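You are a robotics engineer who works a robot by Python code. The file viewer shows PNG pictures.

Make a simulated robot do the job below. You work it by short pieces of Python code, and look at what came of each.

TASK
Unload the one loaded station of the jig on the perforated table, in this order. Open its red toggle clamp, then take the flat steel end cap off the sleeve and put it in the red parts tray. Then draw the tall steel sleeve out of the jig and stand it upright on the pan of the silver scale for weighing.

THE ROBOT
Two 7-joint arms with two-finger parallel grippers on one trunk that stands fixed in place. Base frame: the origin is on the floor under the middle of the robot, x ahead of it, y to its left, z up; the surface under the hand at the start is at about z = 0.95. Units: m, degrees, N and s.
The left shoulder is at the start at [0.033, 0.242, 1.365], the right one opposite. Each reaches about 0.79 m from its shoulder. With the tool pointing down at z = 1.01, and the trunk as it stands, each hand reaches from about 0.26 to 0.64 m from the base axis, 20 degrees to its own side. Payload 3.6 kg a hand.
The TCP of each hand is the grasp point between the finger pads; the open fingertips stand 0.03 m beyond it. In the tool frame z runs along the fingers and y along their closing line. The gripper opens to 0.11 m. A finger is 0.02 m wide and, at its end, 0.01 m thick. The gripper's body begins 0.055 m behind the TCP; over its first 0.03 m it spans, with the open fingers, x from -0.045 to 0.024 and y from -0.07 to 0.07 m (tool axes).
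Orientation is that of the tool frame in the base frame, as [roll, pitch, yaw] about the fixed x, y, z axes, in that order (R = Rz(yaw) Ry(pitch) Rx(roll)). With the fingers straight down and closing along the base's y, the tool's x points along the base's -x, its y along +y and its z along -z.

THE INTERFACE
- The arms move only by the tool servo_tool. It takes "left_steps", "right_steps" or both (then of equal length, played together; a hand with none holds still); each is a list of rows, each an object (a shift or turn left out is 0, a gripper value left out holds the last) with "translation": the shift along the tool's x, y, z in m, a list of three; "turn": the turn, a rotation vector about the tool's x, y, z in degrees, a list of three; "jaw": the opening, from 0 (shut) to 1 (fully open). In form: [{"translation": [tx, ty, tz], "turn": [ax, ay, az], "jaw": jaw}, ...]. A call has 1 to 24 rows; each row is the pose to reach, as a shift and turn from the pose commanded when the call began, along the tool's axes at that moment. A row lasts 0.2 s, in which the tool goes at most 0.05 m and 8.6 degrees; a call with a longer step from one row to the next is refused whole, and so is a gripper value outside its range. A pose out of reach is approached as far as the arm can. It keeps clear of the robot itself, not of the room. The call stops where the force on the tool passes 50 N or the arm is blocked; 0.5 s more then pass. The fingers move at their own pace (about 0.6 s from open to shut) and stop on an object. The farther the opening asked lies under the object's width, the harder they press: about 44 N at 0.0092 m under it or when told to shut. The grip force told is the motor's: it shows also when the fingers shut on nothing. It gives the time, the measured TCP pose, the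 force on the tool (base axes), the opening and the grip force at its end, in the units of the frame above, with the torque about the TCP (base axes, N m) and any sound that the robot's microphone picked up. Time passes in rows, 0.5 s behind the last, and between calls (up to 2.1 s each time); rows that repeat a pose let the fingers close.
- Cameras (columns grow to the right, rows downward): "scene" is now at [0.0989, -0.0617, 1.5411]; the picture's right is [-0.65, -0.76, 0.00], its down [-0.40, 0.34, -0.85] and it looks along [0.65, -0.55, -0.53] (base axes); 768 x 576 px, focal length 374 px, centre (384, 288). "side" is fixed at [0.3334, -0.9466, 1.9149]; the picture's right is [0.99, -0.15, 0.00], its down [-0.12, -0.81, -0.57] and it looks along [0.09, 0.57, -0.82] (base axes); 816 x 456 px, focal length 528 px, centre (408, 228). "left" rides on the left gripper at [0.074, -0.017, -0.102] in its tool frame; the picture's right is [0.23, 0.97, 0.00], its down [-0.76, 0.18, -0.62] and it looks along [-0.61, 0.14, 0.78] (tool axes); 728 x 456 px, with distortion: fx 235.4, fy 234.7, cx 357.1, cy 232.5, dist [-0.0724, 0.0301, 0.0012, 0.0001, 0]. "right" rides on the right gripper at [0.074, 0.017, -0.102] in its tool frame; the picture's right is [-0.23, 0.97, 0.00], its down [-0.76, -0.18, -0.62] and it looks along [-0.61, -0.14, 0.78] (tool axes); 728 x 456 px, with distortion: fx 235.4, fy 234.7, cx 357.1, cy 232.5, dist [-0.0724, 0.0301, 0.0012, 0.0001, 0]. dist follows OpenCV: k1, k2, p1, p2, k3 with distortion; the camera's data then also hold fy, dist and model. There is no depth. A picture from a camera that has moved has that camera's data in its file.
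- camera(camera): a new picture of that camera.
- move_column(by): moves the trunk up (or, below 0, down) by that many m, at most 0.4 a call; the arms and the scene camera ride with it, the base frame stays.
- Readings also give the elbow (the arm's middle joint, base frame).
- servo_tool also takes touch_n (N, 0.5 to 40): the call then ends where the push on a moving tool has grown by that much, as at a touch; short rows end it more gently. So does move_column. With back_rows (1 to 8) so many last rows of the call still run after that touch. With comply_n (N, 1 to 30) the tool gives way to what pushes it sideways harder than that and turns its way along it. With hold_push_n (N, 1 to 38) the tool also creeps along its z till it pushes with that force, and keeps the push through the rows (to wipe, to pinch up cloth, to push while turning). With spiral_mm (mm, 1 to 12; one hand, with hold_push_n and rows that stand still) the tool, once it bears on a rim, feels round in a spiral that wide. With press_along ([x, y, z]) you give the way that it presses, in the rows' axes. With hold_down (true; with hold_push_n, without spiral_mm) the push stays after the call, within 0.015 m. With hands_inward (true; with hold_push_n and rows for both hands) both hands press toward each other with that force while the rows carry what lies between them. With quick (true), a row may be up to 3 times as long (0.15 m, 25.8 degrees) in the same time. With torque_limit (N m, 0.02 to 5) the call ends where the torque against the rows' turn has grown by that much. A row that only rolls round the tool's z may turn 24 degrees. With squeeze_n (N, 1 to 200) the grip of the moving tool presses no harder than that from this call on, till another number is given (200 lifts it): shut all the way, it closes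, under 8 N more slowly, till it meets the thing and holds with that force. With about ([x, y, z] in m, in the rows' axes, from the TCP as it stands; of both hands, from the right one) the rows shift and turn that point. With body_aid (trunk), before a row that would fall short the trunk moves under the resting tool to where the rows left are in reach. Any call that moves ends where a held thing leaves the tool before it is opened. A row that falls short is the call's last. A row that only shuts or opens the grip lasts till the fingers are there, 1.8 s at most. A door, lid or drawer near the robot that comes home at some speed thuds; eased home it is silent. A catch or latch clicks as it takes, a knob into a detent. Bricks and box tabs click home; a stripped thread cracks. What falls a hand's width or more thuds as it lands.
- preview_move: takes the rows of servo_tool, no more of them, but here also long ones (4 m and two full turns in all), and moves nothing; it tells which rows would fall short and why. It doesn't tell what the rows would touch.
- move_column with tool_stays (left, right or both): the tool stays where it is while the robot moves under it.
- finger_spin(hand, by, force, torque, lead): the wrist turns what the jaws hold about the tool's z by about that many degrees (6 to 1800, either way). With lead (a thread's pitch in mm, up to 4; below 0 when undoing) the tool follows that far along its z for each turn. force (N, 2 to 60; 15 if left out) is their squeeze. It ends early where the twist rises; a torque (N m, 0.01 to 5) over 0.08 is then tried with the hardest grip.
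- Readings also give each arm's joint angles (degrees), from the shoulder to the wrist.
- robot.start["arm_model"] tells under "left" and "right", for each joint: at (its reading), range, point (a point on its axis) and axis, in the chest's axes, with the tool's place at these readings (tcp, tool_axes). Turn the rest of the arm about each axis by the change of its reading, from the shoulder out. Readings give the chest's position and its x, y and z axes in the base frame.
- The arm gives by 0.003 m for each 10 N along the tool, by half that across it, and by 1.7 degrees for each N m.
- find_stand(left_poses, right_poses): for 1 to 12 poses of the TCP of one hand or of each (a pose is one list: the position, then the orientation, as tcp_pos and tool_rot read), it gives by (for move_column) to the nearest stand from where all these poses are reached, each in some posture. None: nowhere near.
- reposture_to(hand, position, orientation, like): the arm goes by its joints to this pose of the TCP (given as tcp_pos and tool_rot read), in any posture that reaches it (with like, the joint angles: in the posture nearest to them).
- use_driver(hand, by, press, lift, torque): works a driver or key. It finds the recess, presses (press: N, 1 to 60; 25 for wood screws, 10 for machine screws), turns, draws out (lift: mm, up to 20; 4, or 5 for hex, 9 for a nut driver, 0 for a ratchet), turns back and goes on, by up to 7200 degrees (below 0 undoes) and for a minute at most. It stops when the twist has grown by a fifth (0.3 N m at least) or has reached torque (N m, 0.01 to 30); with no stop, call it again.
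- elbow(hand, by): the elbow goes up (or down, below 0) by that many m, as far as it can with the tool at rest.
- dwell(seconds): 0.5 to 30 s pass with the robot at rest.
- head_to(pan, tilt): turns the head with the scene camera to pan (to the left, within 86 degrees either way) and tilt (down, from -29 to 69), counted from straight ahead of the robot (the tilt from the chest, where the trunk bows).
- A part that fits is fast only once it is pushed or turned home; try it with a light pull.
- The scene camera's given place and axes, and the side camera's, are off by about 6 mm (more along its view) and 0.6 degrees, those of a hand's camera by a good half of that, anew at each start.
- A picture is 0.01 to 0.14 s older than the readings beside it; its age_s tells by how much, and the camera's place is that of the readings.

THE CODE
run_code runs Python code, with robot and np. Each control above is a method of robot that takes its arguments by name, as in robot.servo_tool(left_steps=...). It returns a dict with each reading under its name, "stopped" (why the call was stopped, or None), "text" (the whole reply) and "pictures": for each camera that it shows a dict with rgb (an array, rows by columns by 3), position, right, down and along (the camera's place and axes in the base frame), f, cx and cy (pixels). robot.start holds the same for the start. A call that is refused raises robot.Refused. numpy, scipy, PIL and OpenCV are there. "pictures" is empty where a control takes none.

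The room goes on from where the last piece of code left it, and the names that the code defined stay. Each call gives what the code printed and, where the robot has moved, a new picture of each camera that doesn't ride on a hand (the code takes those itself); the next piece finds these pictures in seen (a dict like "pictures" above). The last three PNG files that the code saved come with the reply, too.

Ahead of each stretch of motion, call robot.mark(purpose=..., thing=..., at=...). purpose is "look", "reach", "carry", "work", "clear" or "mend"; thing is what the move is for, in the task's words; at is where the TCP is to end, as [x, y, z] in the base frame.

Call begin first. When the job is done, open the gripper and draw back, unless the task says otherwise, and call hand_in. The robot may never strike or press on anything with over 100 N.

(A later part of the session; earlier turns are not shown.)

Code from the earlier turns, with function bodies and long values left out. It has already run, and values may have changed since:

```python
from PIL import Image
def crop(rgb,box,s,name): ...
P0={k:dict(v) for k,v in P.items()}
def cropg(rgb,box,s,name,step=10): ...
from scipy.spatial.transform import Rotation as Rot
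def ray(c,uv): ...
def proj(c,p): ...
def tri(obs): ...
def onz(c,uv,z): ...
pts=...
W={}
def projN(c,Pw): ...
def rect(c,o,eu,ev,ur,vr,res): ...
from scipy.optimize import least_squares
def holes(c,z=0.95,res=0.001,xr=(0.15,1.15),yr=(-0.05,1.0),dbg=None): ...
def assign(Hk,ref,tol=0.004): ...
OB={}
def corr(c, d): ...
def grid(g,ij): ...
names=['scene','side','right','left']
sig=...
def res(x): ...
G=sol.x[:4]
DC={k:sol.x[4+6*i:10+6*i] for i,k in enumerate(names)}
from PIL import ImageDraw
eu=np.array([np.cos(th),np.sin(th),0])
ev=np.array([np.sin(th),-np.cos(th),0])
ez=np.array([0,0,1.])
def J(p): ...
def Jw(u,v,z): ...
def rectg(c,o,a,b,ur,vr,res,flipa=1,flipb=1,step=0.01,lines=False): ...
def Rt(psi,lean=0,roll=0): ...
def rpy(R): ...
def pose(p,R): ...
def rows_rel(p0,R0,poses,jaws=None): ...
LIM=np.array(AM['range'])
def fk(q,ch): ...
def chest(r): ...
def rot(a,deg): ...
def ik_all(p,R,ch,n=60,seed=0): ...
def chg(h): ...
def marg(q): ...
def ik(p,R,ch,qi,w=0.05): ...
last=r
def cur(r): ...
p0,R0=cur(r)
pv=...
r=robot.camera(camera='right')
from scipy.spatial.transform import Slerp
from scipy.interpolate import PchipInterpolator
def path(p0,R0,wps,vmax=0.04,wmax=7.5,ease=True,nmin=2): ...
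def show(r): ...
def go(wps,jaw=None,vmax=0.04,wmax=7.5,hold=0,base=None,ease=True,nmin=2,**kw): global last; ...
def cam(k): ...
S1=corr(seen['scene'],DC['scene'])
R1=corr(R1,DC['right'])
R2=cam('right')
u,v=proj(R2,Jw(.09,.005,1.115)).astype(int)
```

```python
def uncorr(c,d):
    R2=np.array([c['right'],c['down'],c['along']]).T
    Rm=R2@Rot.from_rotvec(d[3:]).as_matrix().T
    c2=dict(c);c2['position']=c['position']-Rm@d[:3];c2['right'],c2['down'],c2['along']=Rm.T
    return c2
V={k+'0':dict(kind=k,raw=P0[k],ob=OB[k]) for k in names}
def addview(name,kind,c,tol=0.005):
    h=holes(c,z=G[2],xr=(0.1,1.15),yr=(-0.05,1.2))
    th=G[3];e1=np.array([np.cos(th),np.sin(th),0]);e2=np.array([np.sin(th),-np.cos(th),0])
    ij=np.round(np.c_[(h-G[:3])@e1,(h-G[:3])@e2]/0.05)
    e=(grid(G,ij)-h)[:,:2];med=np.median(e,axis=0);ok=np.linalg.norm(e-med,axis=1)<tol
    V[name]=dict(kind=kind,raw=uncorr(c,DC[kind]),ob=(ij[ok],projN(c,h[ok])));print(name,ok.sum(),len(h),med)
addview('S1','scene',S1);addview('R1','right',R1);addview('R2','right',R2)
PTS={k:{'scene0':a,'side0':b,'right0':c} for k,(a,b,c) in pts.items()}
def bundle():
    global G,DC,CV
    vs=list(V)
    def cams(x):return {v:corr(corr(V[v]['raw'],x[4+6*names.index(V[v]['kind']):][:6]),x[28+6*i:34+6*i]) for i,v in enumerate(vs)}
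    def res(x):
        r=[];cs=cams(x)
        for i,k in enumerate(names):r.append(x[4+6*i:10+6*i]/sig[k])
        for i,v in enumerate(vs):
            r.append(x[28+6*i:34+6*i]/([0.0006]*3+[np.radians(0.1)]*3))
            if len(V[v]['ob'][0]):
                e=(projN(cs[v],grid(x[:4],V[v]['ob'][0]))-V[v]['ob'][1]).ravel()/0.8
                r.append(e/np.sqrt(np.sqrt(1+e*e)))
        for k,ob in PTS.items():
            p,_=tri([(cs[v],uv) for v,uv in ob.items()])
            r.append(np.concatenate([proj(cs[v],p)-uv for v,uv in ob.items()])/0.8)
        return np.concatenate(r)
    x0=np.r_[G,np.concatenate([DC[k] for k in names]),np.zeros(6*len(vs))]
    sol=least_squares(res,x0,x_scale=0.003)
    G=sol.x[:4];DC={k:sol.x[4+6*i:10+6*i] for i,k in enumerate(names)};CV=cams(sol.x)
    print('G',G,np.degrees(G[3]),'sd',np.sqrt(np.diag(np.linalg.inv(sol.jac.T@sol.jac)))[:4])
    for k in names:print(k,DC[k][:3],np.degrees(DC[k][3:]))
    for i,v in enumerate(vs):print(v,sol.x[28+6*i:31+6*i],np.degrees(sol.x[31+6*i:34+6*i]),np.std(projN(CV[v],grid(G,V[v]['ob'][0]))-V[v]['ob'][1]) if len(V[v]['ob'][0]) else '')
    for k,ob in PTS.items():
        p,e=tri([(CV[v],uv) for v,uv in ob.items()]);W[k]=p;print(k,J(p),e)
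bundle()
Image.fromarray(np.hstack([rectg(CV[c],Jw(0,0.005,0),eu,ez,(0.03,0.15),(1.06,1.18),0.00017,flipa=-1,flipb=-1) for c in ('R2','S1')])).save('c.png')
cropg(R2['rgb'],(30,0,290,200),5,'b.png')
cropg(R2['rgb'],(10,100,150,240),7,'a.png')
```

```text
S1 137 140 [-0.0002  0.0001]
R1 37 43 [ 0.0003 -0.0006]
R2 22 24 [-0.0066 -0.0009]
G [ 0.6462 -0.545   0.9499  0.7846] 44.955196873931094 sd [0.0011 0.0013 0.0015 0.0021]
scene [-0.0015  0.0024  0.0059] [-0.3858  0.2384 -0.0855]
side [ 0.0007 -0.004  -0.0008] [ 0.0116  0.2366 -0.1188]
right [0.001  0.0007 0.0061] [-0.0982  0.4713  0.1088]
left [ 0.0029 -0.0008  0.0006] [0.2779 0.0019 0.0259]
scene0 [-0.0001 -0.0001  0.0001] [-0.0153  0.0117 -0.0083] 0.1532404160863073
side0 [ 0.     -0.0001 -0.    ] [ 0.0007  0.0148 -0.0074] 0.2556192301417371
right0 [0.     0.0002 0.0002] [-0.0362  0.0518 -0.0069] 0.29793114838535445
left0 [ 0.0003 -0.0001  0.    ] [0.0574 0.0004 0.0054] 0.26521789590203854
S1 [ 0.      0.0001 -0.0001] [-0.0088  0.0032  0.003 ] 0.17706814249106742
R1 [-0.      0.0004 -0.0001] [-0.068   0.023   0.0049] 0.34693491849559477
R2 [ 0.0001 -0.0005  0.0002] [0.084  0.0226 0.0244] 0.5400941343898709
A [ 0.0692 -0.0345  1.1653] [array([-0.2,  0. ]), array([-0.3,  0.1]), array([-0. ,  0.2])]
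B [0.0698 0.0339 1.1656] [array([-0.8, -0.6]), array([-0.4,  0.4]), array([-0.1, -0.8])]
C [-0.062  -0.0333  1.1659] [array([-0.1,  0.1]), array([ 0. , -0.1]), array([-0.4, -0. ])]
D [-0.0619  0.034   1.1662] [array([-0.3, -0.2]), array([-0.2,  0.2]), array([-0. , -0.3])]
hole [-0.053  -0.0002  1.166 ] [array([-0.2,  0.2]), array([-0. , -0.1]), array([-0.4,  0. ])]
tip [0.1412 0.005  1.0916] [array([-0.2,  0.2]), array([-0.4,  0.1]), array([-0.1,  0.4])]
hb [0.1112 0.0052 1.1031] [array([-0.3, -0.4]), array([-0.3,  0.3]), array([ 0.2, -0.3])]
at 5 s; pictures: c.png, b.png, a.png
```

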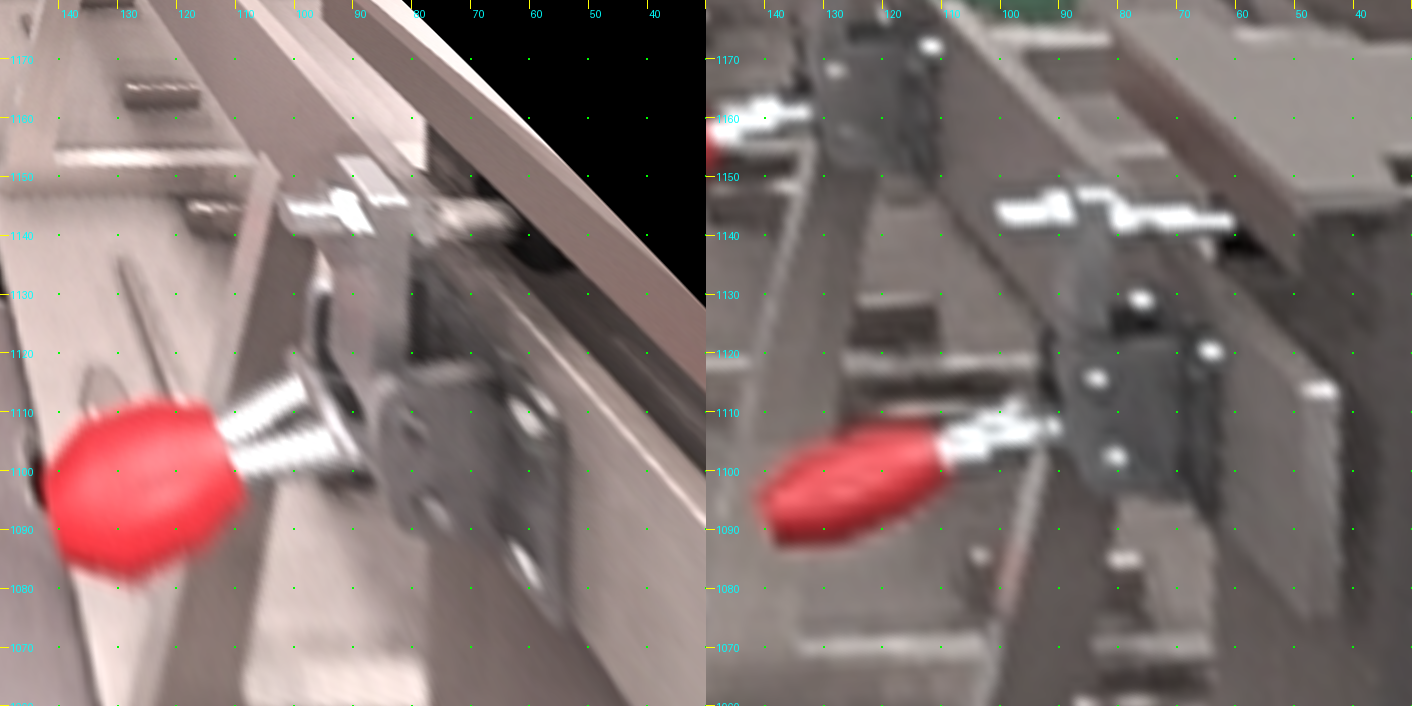

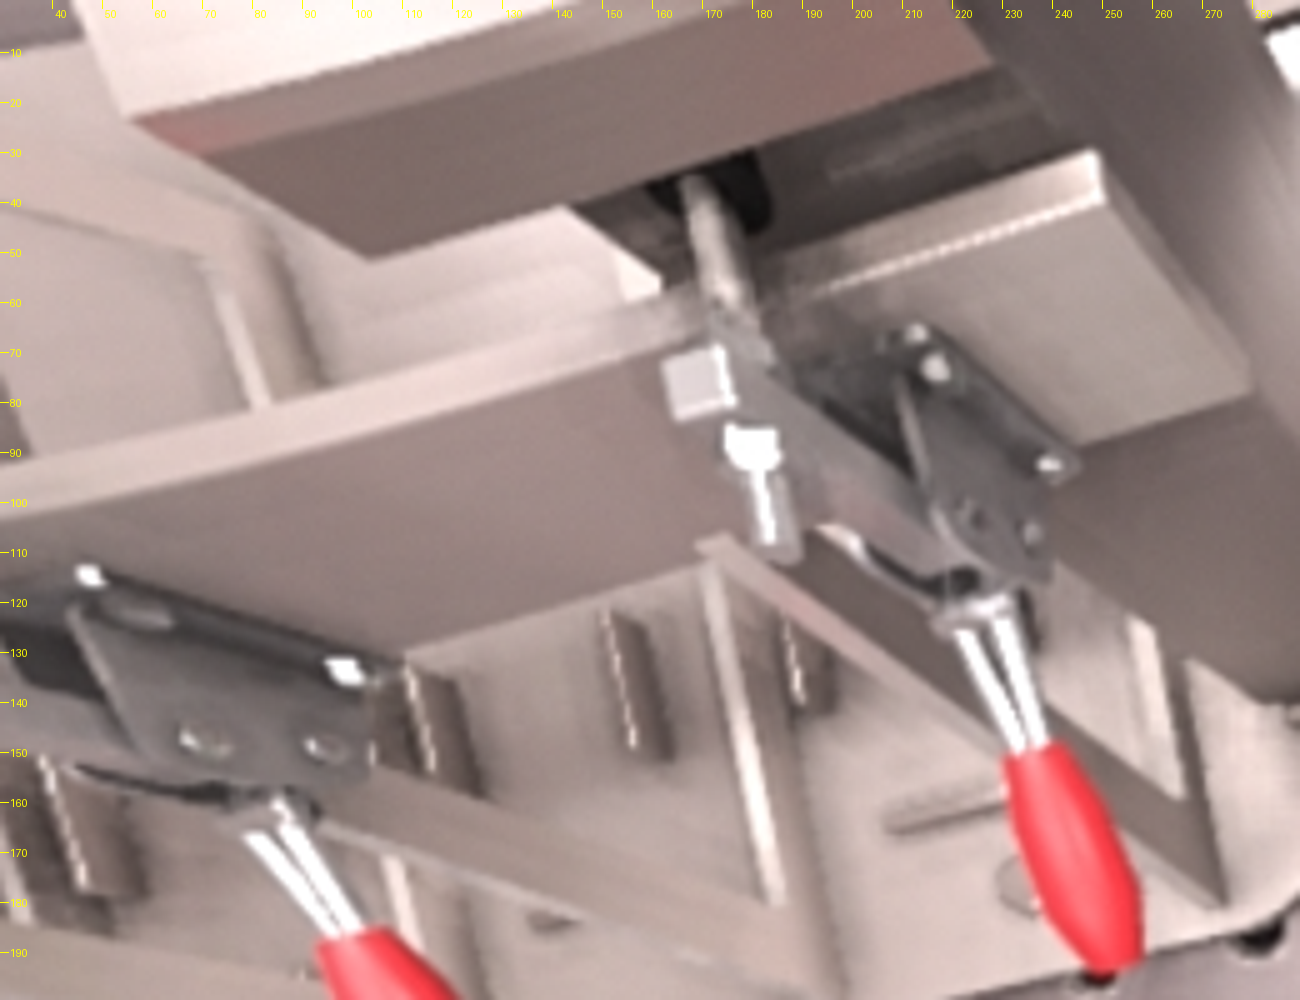

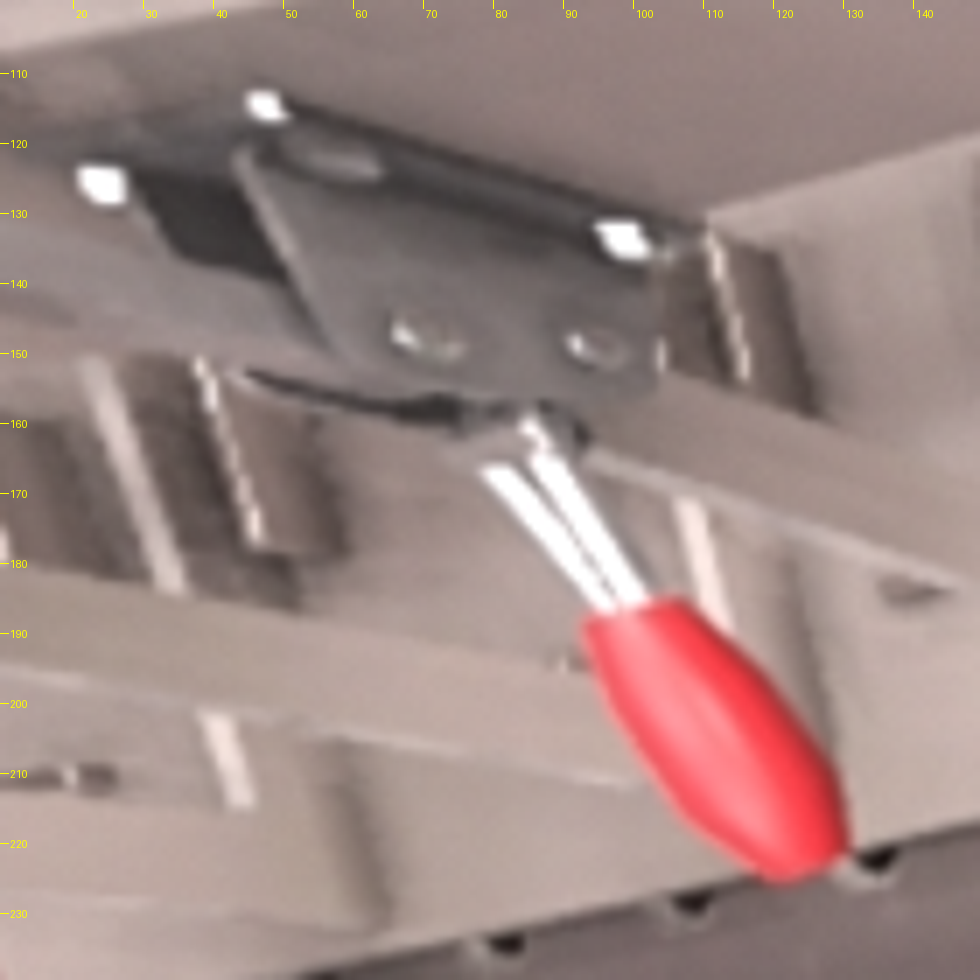

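```python
def onJ(c,uv,ax,val):
    o,d=ray(c,uv);o=J(o);d=np.array([d@eu,d@ev,d[2]]);return o+d*(val-o[ax])/d[ax]
c=CV['R2']
print('strut top',onJ(c,(174,107),0,0.064),'strut foot',onJ(c,(273,180),2,0.958))
print('rail end top',onJ(c,(249,39),0,0.062),'bottom',onJ(c,(279,78),0,0.062))
for uv in [(54,23),(102,52),(228,13),(71,31)]:print('cap lip',uv,onJ(c,uv,0,0.0697))
for n,uv in [('riv1',(224,102.5)),('riv2',(236,106))]:print(n,onJ(c,uv,1,-0.002))
for k,ob in {'tip':(251,191),'hb':(236.5,150)}.items():
    PTS[k]['R2']=ob
    p,e=tri([(CV[v],uv) for v,uv in PTS[k].items()]);print(k,J(p),e)
def overlay(c,r,box,s,name,extra=[]):
    p,R=cur(r);w=r['right_grip_width']/2
    im=Image.fromarray(c['rgb']).crop(box);im=im.resize((im.width*s,im.height*s),Image.BICUBIC);d=ImageDraw.Draw(im)
    def px(P_):q=proj(c,P_);return ((q[0]-box[0]+.5)*s,(q[1]-box[1]+.5)*s)
    for sg in(1,-1):
        L=[(0.01,w,-0.03),(0.01,w,0.03),(0.01,w+0.01,0.03),(0.01,w+.01,0.01),(0.01,w+0.01,0.03),(-0.01,w+.01,0.03),(-0.01,w,0.03),(0.01,w,0.03),(-0.01,w,0.03),(-0.01,w,-0.03)]
        d.line([px(p+R@np.array([a,b*sg,cc])) for a,b,cc in L],fill=(255,255,0))
    for L in extra:d.line([px(x) for x in L],fill=(0,255,255))
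    im.save(name)
overlay(c,last,(260,150,460,300),6,'a.png')
```

```text
strut top [0.064  0.0538 1.095 ] strut foot [0.1015 0.0489 0.958 ]
rail end top [ 0.062  -0.0302  1.1274] bottom [ 0.062  -0.0301  1.0887]
cap lip (54, 23) [0.0697 0.0346 1.1655]
cap lip (102, 52) [0.0697 0.0347 1.152 ]
cap lip (228, 13) [ 0.0697 -0.0335  1.1519]
cap lip (71, 31) [0.0697 0.0333 1.1621]
riv1 [ 0.0872 -0.002   1.1186]
riv2 [ 0.0832 -0.002   1.1052]
tip [0.1407 0.0053 1.0921] [array([ 0. , -0.1]), array([-0.5,  0.2]), array([-0.5,  0.5]), array([1.9, 1.3])]
hb [0.1113 0.0052 1.103 ] [array([-0.3, -0.3]), array([-0.2,  0.3]), array([ 0.3, -0.2]), array([-0.2, -0.5])]
at 5 s; pictures: a.png
```

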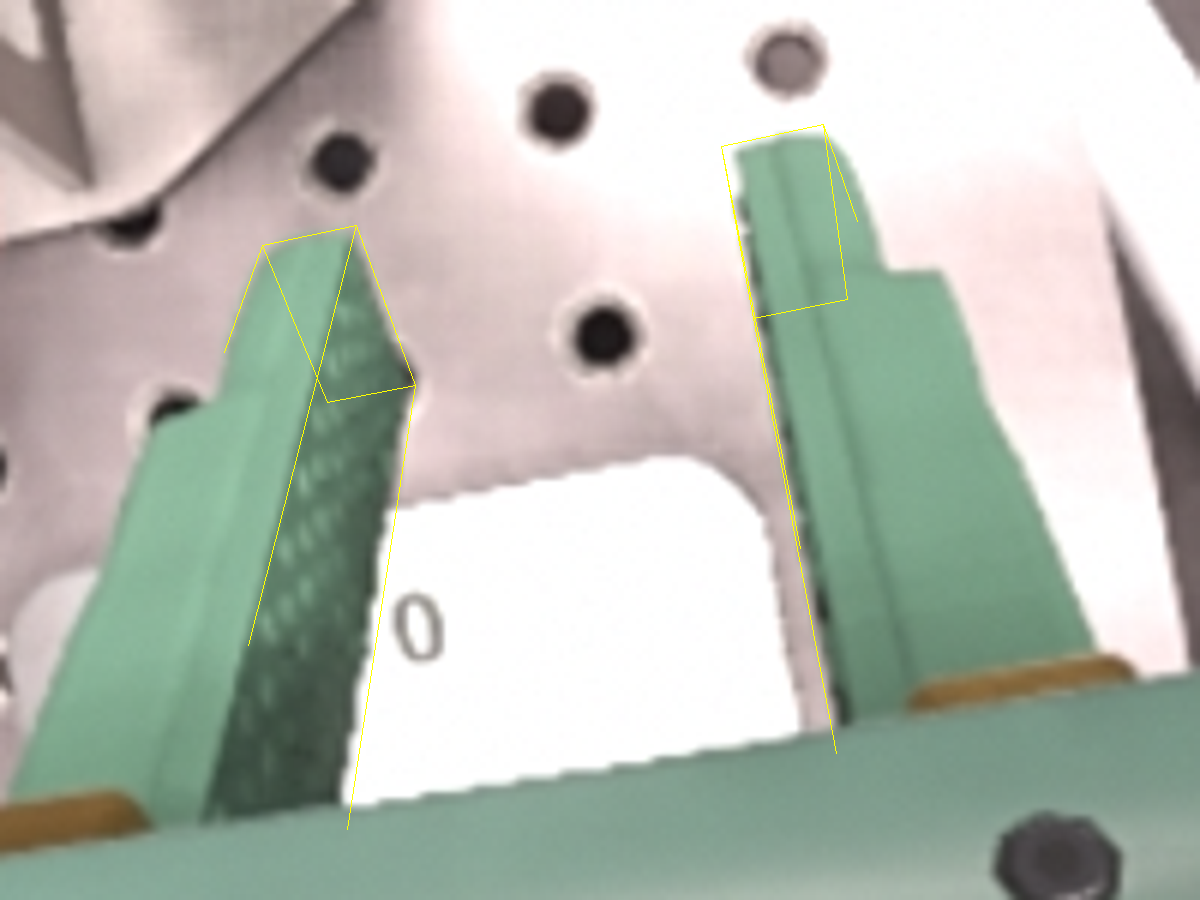

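```python
g0=Jw(0.126,0.0052,1.097);DG=0.018
Rg=Rt(45,-35)
go([(Jw(.166,-0.003,1.136),Rg),(Jw(.15,0.005,1.126),Rg),(g0-DG*Rg[:,2],Rg)],vmax=0.03)
R3=cam('right')
overlay(R3,last,(240,40,480,280),4,'a.png',extra=[[Jw(.111,.0052,1.103),Jw(.141,.0052,1.092)]])
```

```text
t 6.0 stop None J [0.1362 0.0047 1.1107] p [ 0.3919 -0.6037  1.1107] rot [-179.9, -35.0, -134.8] F [1.0, 0.1, -0.5] T [-0.01, -0.02, 0.01] w 0.0371 gf 0.0 q [-38.8, 119.0, 24.8, 79.0, 134.3, -122.3, 1.0] chest [0.0365, -0.0002, 1.2471]
  > right joints allow a turn about the tool's z of: [200.0, -190.0]
at 6 s; pictures: scene, side, a.png
```

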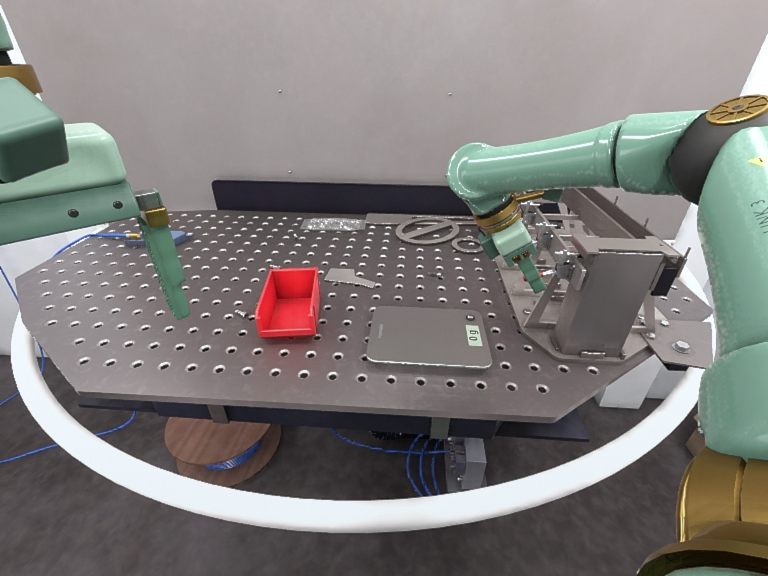

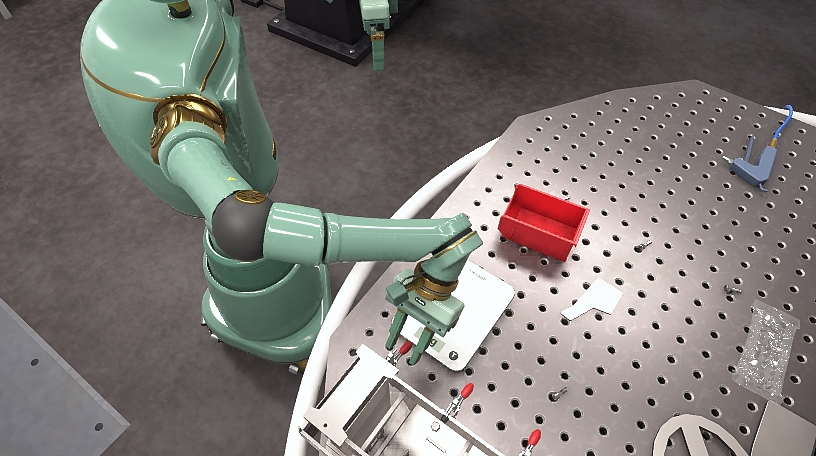

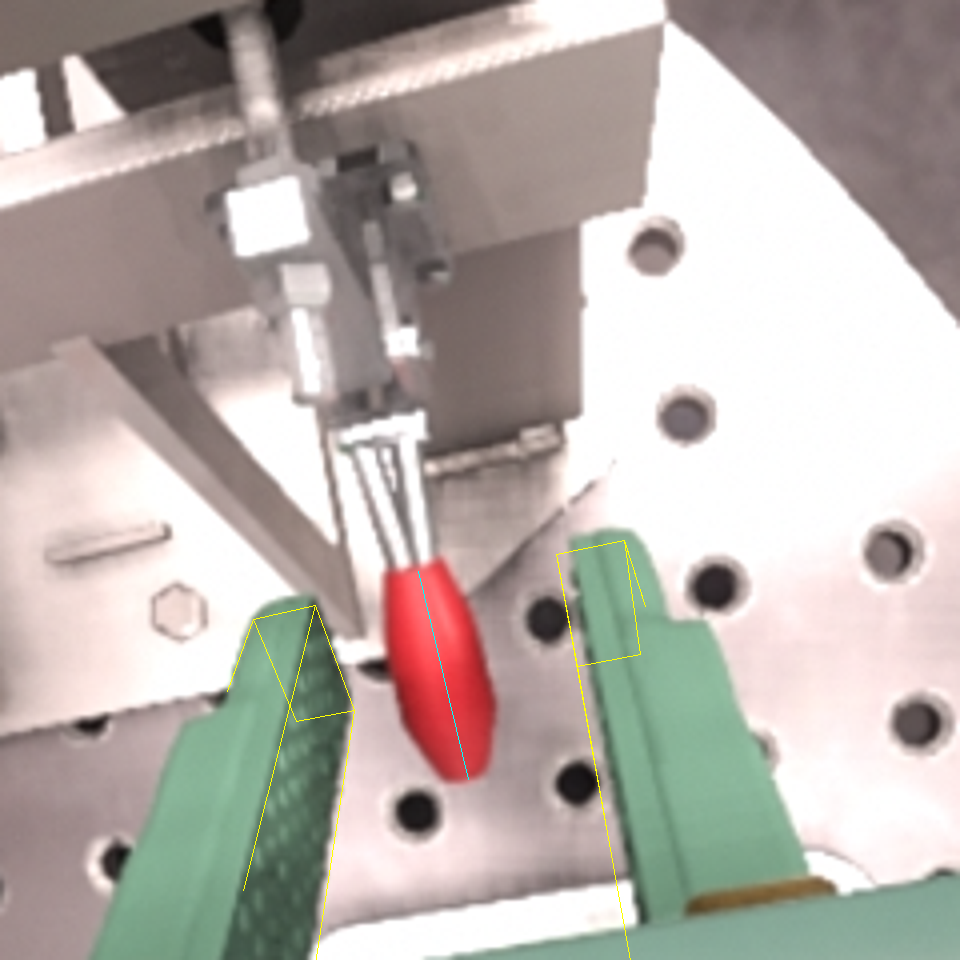

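```python
def cam(k):
    global last
    r=robot.camera(camera=k)
    if 'right_tcp_pos' in r:last=r
    return corr(r['pictures'][k],DC[k])
r=robot.camera(camera='right');print(r['text'])
R3=cam('right');show(last)
p,R=cur(last);print(R.T@(r['pictures']['right']['position']-p))
overlay(R3,last,(240,40,480,280),4,'a.png',extra=[[Jw(.111,.0052,1.103),Jw(.141,.0052,1.092)]])
```

```text
taken
t 6.0 stop None J [0.1362 0.0047 1.1107] p [ 0.3919 -0.6037  1.1107] rot [-179.9, -35.0, -134.8] F [1.0, 0.1, -0.5] T [-0.01, -0.02, 0.01] w 0.0371 gf 0.0 q [-38.8, 119.0, 24.8, 79.0, 134.3, -122.3, 1.0] chest [0.0365, -0.0002, 1.2471]
  > right joints allow a turn about the tool's z of: [200.0, -190.0]
[ 0.0767  0.0189 -0.1014]
at 6 s; pictures: a.png
```

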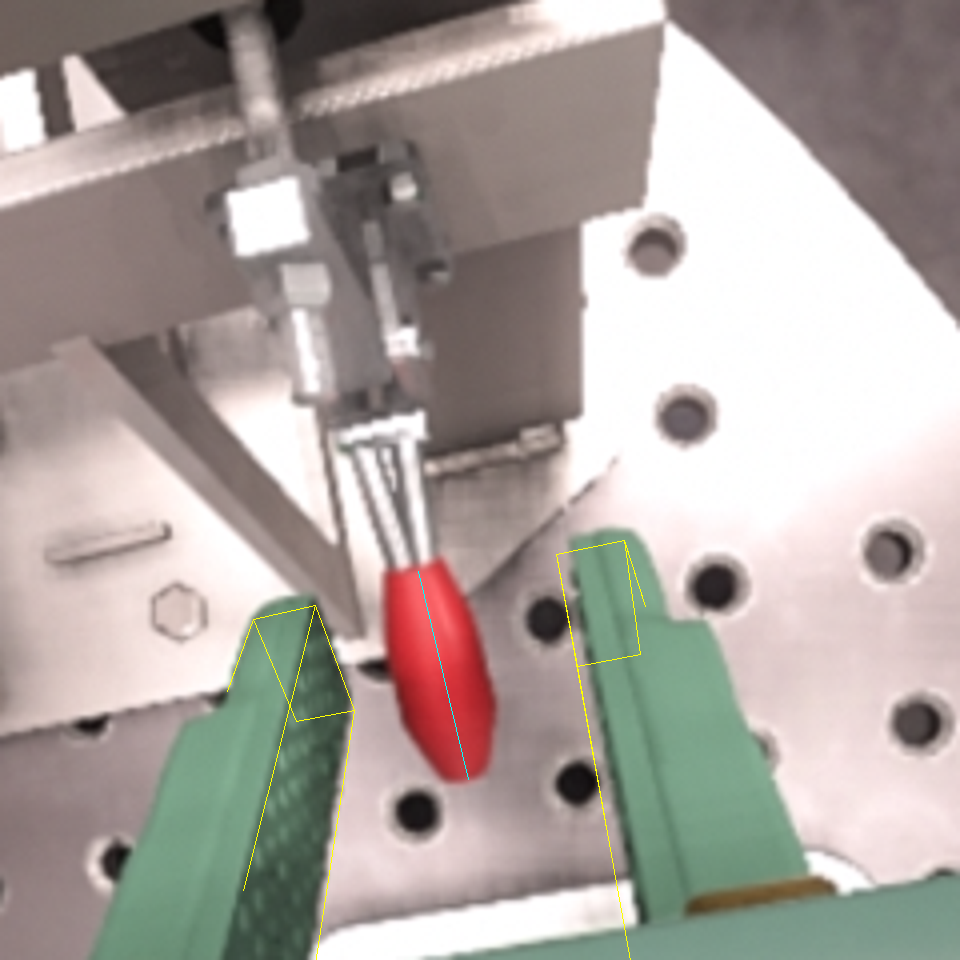

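```python
def Rc(c):
    Rm=np.array([c['right'],c['down'],c['along']]).T;u,_,vt=np.linalg.svd(Rm);return u@vt
p,R=cur(robot.start);MC=R.T@Rc(P0['right']);print(MC.T,R.T@(P0['right']['position']-p))
CO=np.array([0.074,0.017,-0.102])
def toolfromcam(raw):
    R=Rc(raw)@MC.T;return raw['position']-R@CO,R
for n,raw in [('R0',P0['right']),('R1',V['R1']['raw']),('R2',V['R2']['raw']),('R3',uncorr(R3,DC['right']))]:
    p,R=toolfromcam(raw);print(n,p,J(p),np.round(rpy(R),2))
q=np.array(last['right_joint angles']);p,R,_=fk(q,chest(last));print('fk',J(p),np.round(rpy(R),2))
print(J(g0-DG*Rg[:,2]))
print({k:v for k,v in seen['scene'].items() if k!='rgb'}, V['S1']['raw']['position'])
```

```text
[[-0.2273  0.9738 -0.0002]
 [-0.762  -0.178  -0.6226]
 [-0.6064 -0.1414  0.7825]] [ 0.0744  0.0157 -0.1011]
R0 [ 0.3143 -0.4384  1.3813] [ 0.1978 -0.1672  1.3813] [180.    0.1 180. ]
R1 [ 0.3145 -0.4387  1.2617] [ 0.1977 -0.1668  1.2617] [-179.69    0.59 -179.99]
R2 [ 0.3685 -0.5214  1.1357] [ 0.1776 -0.0701  1.1357] [ 179.65  -35.07 -135.04]
R3 [ 0.3888 -0.6042  1.1117] [0.1337 0.0029 1.1117] [-179.9   -34.99 -134.75]
fk [0.1362 0.0033 1.1119] [-179.82  -34.98 -134.96]
[0.1363 0.0052 1.1117]
{'position': array([ 0.1286, -0.0615,  1.4214]), 'right': array([-0.6479, -0.7617,  0.0002]), 'down': array([-0.4001,  0.3401, -0.851 ]), 'along': array([ 0.6482, -0.5514, -0.5252]), 'f': 374.1, 'cx': 384.0, 'cy': 288.0, 'age_s': 0.016} [ 0.1283 -0.0616  1.4202]
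at 6 s; pictures: none, as the robot has not moved
```

```python
cmd=(Jw(0.1345,0.0033,1.1117),Rg)
def run(ps,jaw=None,**kw):
    global last,cmd
    rows=rows_rel(cmd[0],cmd[1],ps,[jaw]*len(ps) if not isinstance(jaw,list) else jaw)
    last=robot.servo_tool(right_steps=rows,**kw);show(last)
    cmd=(np.array(ps[-1][0]),ps[-1][1]) if last['stopped'] is None else cur(last)
    F=np.array(last['right_wrist_force']);print('   Fj',np.round([F@eu,F@ev,F[2]],1),'cmd',J(cmd[0]))
    return last
def go(wps,jaw=None,vmax=0.04,wmax=7.5,hold=0,ease=True,nmin=2,**kw):
    ps=path(cmd[0],cmd[1],wps,vmax,wmax,ease,nmin);ps+=[ps[-1]]*hold
    return run(ps,jaw,**kw)
tg=(g0-DG*Rg[:,2],Rg)
run([tg]*4,jaw=0.0,squeeze_n=30)
def arc(piv,a,lean,g=(0.126,1.097),v=0.0052):
    r=np.array(g)-piv;c,s=np.cos(np.radians(-a)),np.sin(np.radians(-a))
    q=np.array(piv)+np.array([c*r[0]-s*r[1],s*r[0]+c*r[1]]);R=Rt(45,lean)
    return (Jw(q[0],v,q[1])-DG*R[:,2],R)
PM=(0.0855,1.112)
if 0.007<last['right_grip_width']<0.016:
    robot.mark(purpose='work',thing='red toggle clamp',at=[float(x) for x in arc(PM,70,-68)[0]])
    run([arc(PM,a,-35-a*0.5) for a in (3,7,11,15,18)])
R4=cam('right');cropg(R4['rgb'],(240,20,480,280),4,'a.png',step=20)
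```

```text
t 7.2 stop None J [0.1374 0.0066 1.1111] p [ 0.3941 -0.6042  1.1111] rot [-180.0, -34.9, -134.9] F [0.6, -0.9, 0.3] T [-0.04, -0.01, 0.03] w 0.01 gf 25.0 q [-39.5, 119.6, 25.0, 78.2, 134.5, -121.9, 0.5] chest [0.0367, -0.0005, 1.247]
  > right joints allow a turn about the tool's z of: [200.0, -190.0]
   Fj [-0.2  1.1  0.3] cmd [0.1363 0.0052 1.1117]
t 8.7 stop None J [0.1395 0.0058 1.1061] p [ 0.395  -0.6022  1.1061] rot [-179.0, -44.1, -135.3] F [2.6, 4.4, 23.5] T [-0.16, 0.14, -0.1] w 0.0101 gf 26.5 q [-44.5, 125.0, 22.6, 76.5, 134.4, -123.1, 3.1] chest [0.0349, 0.0016, 1.2468]
  > right joints allow a turn about the tool's z of: [190.0, -190.0]
   Fj [ 4.9 -1.3 23.5] cmd [0.1319 0.0052 1.0982]
at 9 s; pictures: scene, side, a.png
```

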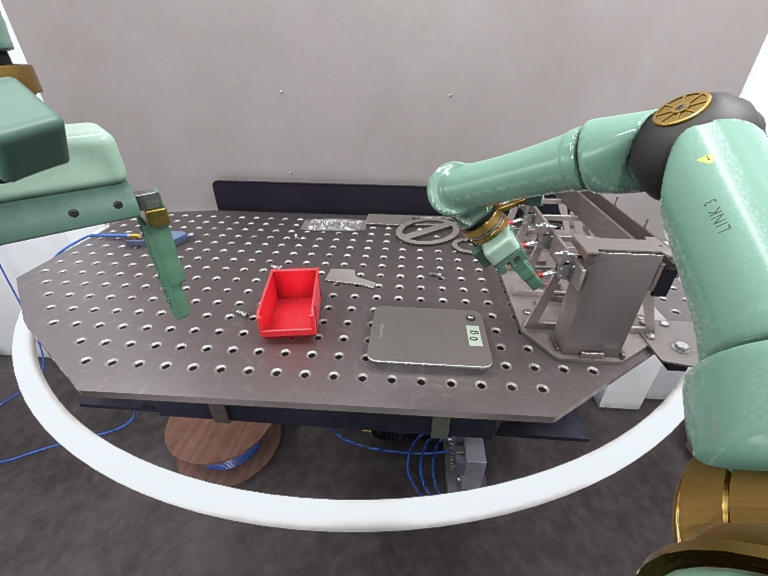

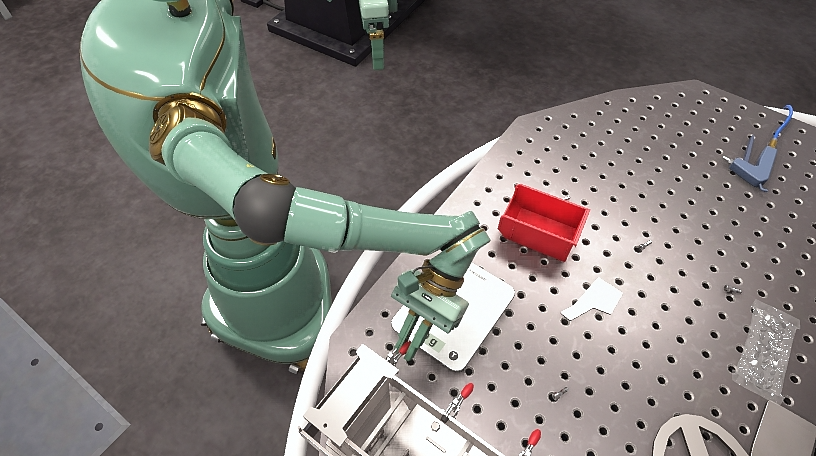

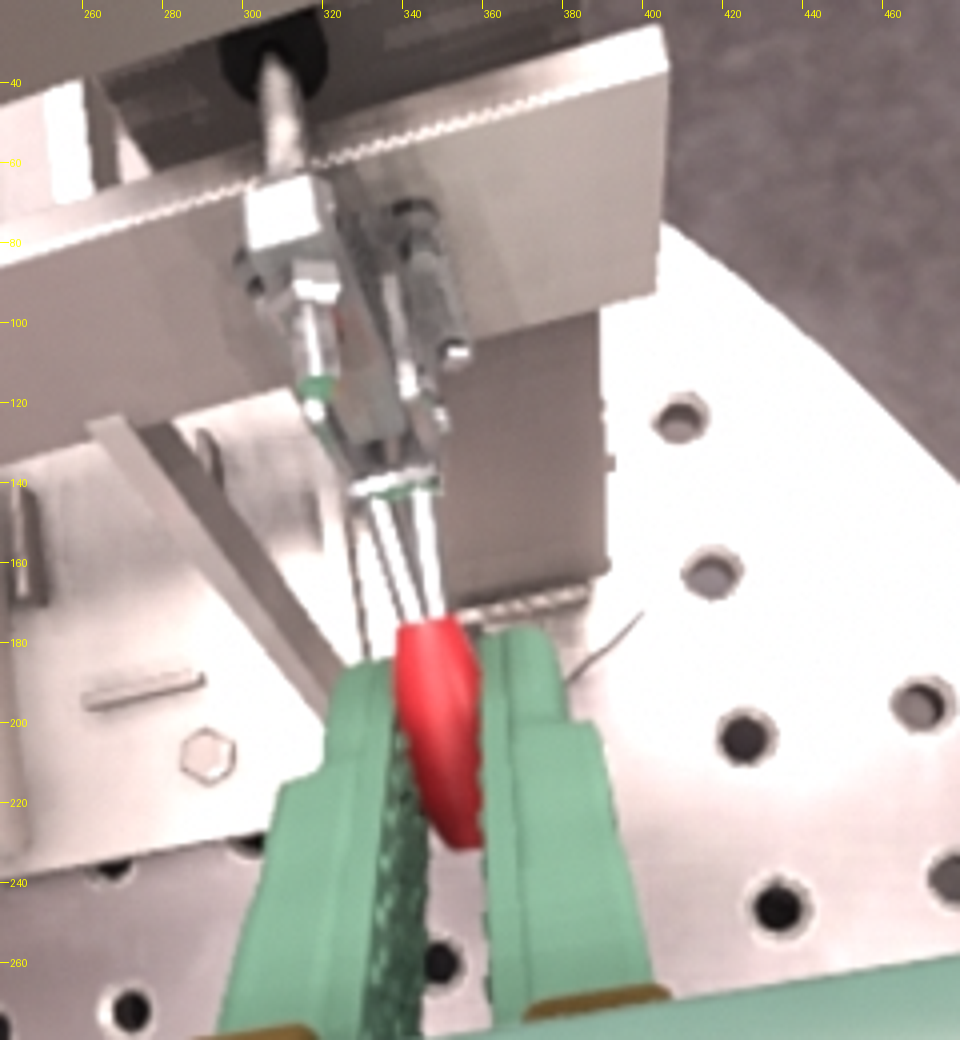

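```python
print('R4 hb',onJ(R4,(346,174.5),1,0.0052),'tip',onJ(R4,(355,230),1,0.0052),'cross',onJ(R4,(338,141),1,0.0052))
print('R3 hb',onJ(R3,(343.5,181),1,0.0052),'tip',onJ(R3,(356.5,234),1,0.0052),'cross',onJ(R3,(335,147.5),1,0.0052))
S4=cam('scene')
Image.fromarray(np.hstack([rectg(c,Jw(0,0.005,0),eu,ez,(0.03,0.15),(1.06,1.18),0.00017,flipa=-1,flipb=-1) for c in (S4,CV['S1'])])).save('c.png')
# the neighbouring clamp, seen more from the side in R2
Image.fromarray(np.hstack([rectg(CV['R2'],Jw(0,vv,0),eu,ez,(0.04,0.15),(1.07,1.17),0.00015,flipa=-1,flipb=-1) for vv in (0.1195,0.1265)])).save('b.png')
print(tri([(CV['R2'],(124,222)),(CV['scene0'],(487.5,293)),(CV['side0'],(471.5,383.5))]),J(tri([(CV['R2'],(124,222)),(CV['scene0'],(487.5,293)),(CV['side0'],(471.5,383.5))])[0]))
cropg(R3['rgb'],(280,40,380,200),7,'a.png')
```

```text
R4 hb [0.1106 0.0052 1.1043] tip [0.1409 0.0052 1.1037] cross [0.0955 0.0052 1.113 ]
R3 hb [0.1104 0.0052 1.1046] tip [0.1408 0.0052 1.0921] cross [0.0941 0.0052 1.1122]
(array([ 0.4791, -0.6853,  1.0921]), [array([0.6, 0.5]), array([-0.3, -0.4]), array([-0.6,  0.5])]) [0.1404 0.1241 1.0921]
at 9 s; pictures: c.png, b.png, a.png
```

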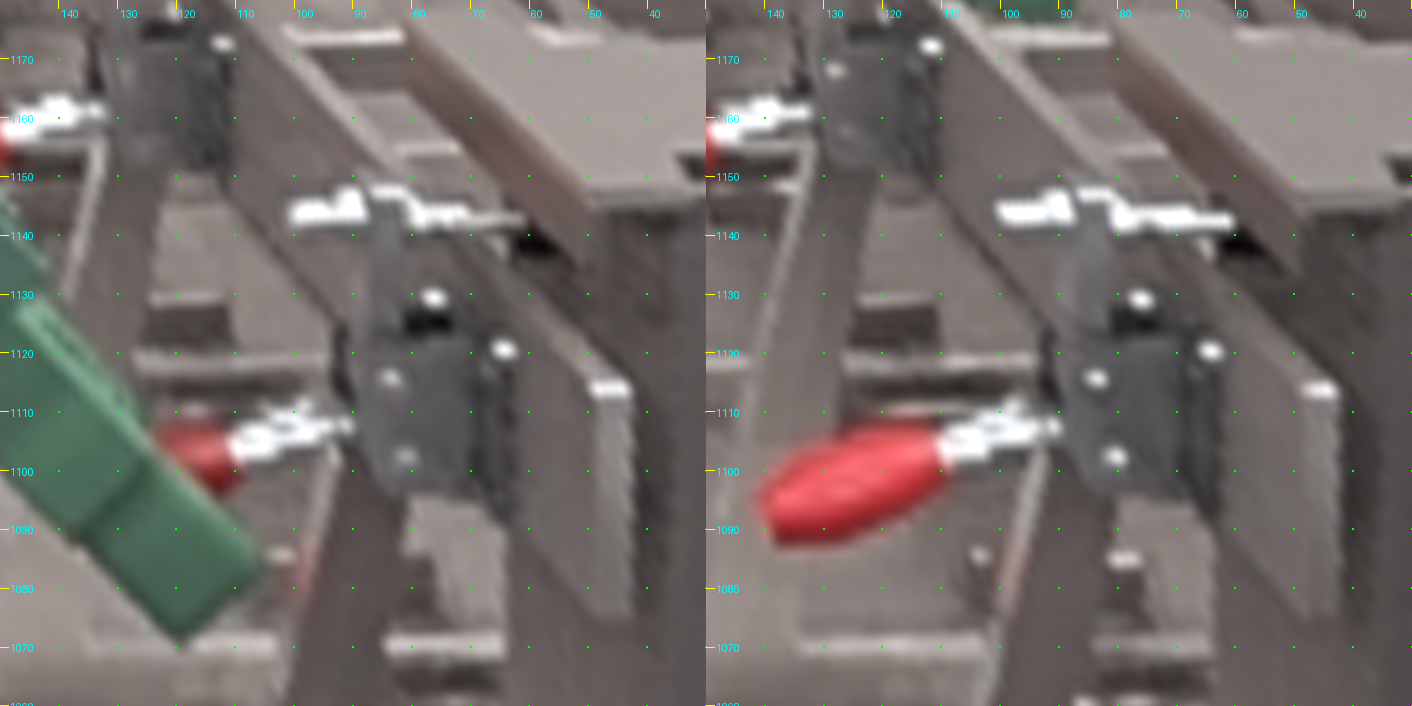

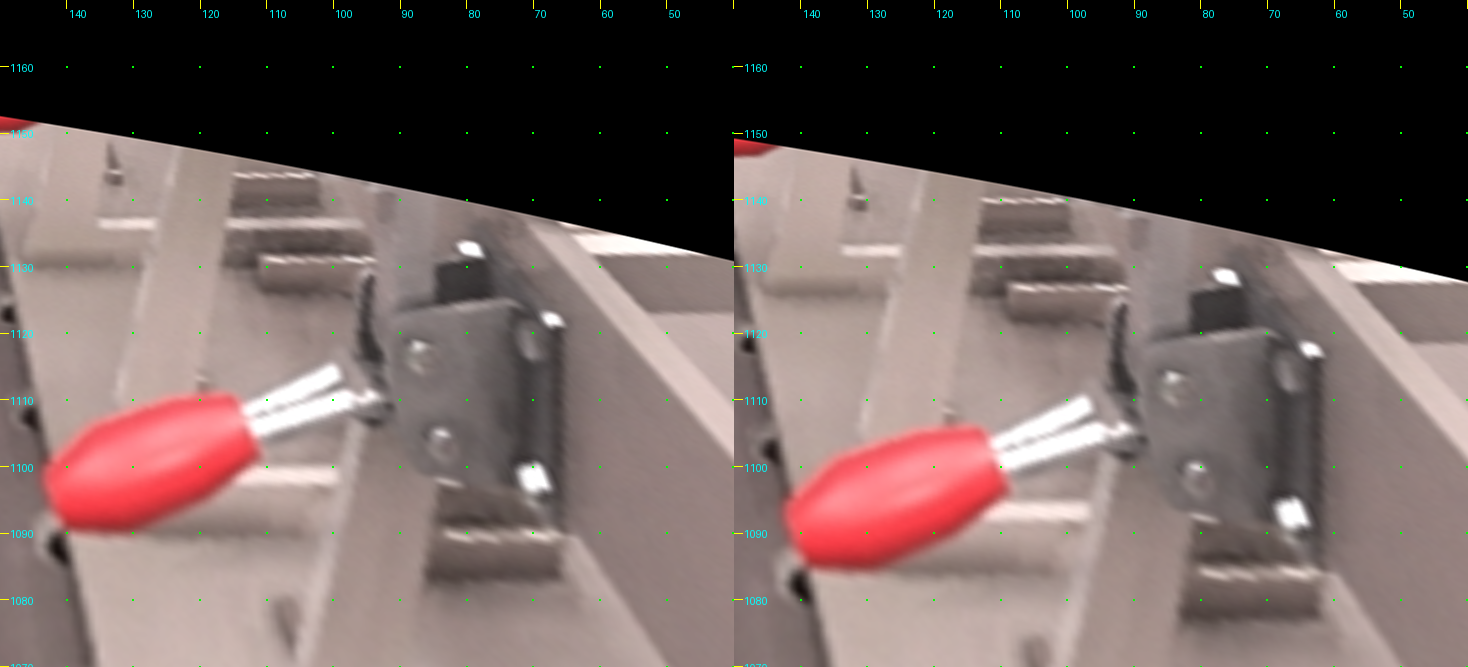

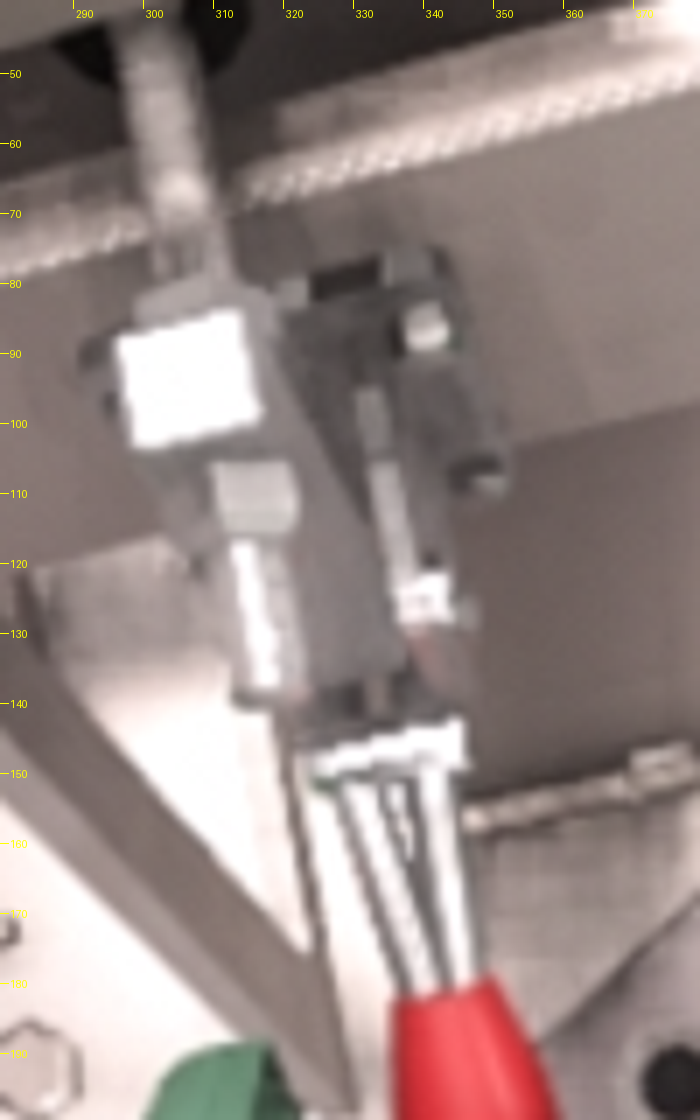

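```python
Rn=Rt(45,-44);pn=Jw(0.1385,0.0052,1.1061)
gl=Rn.T@(g0-pn);print('handle centre in tool',gl)
def arc2(piv,a,lean,g=(0.126,1.097),v=0.0052):
    r=np.array(g)-piv;c,s=np.cos(np.radians(a)),np.sin(np.radians(a))
    q=np.array(piv)+np.array([c*r[0]-s*r[1],s*r[0]+c*r[1]]);R=Rt(45,lean)
    return (Jw(q[0],v,q[1])-R@gl,R)
robot.mark(purpose='work',thing='red toggle clamp',at=[float(x) for x in arc2(PM,14,-40)[0]])
run([arc2(PM,a,-44+max(a,0)*0.3) for a in (-4,2,7,11,14)])
R5=cam('right');cropg(R5['rgb'],(240,20,480,280),4,'a.png',step=20)
S5=cam('scene')
Image.fromarray(np.hstack([rectg(c,Jw(0,0.005,0),eu,ez,(0.03,0.15),(1.06,1.18),0.00017,flipa=-1,flipb=-1) for c in (S5,S4)])).save('c.png')
```

```text
handle centre in tool [0.0027 0.     0.0152]
t 10.0 stop None J [0.1382 0.0061 1.1073] p [ 0.3943 -0.6033  1.1073] rot [179.6, -39.6, -134.9] F [-3.7, -2.1, -13.2] T [0.09, -0.03, -0.06] w 0.0101 gf 26.9 q [-41.7, 123.1, 22.9, 77.4, 135.7, -122.5, 1.9] chest [0.0356, -0.0031, 1.2461]
  > right joints allow a turn about the tool's z of: [190.0, -200.0]
   Fj [ -4.1  -1.1 -13.2] cmd [0.1402 0.0052 1.1172]
at 10 s; pictures: scene, side, a.png, c.png
```

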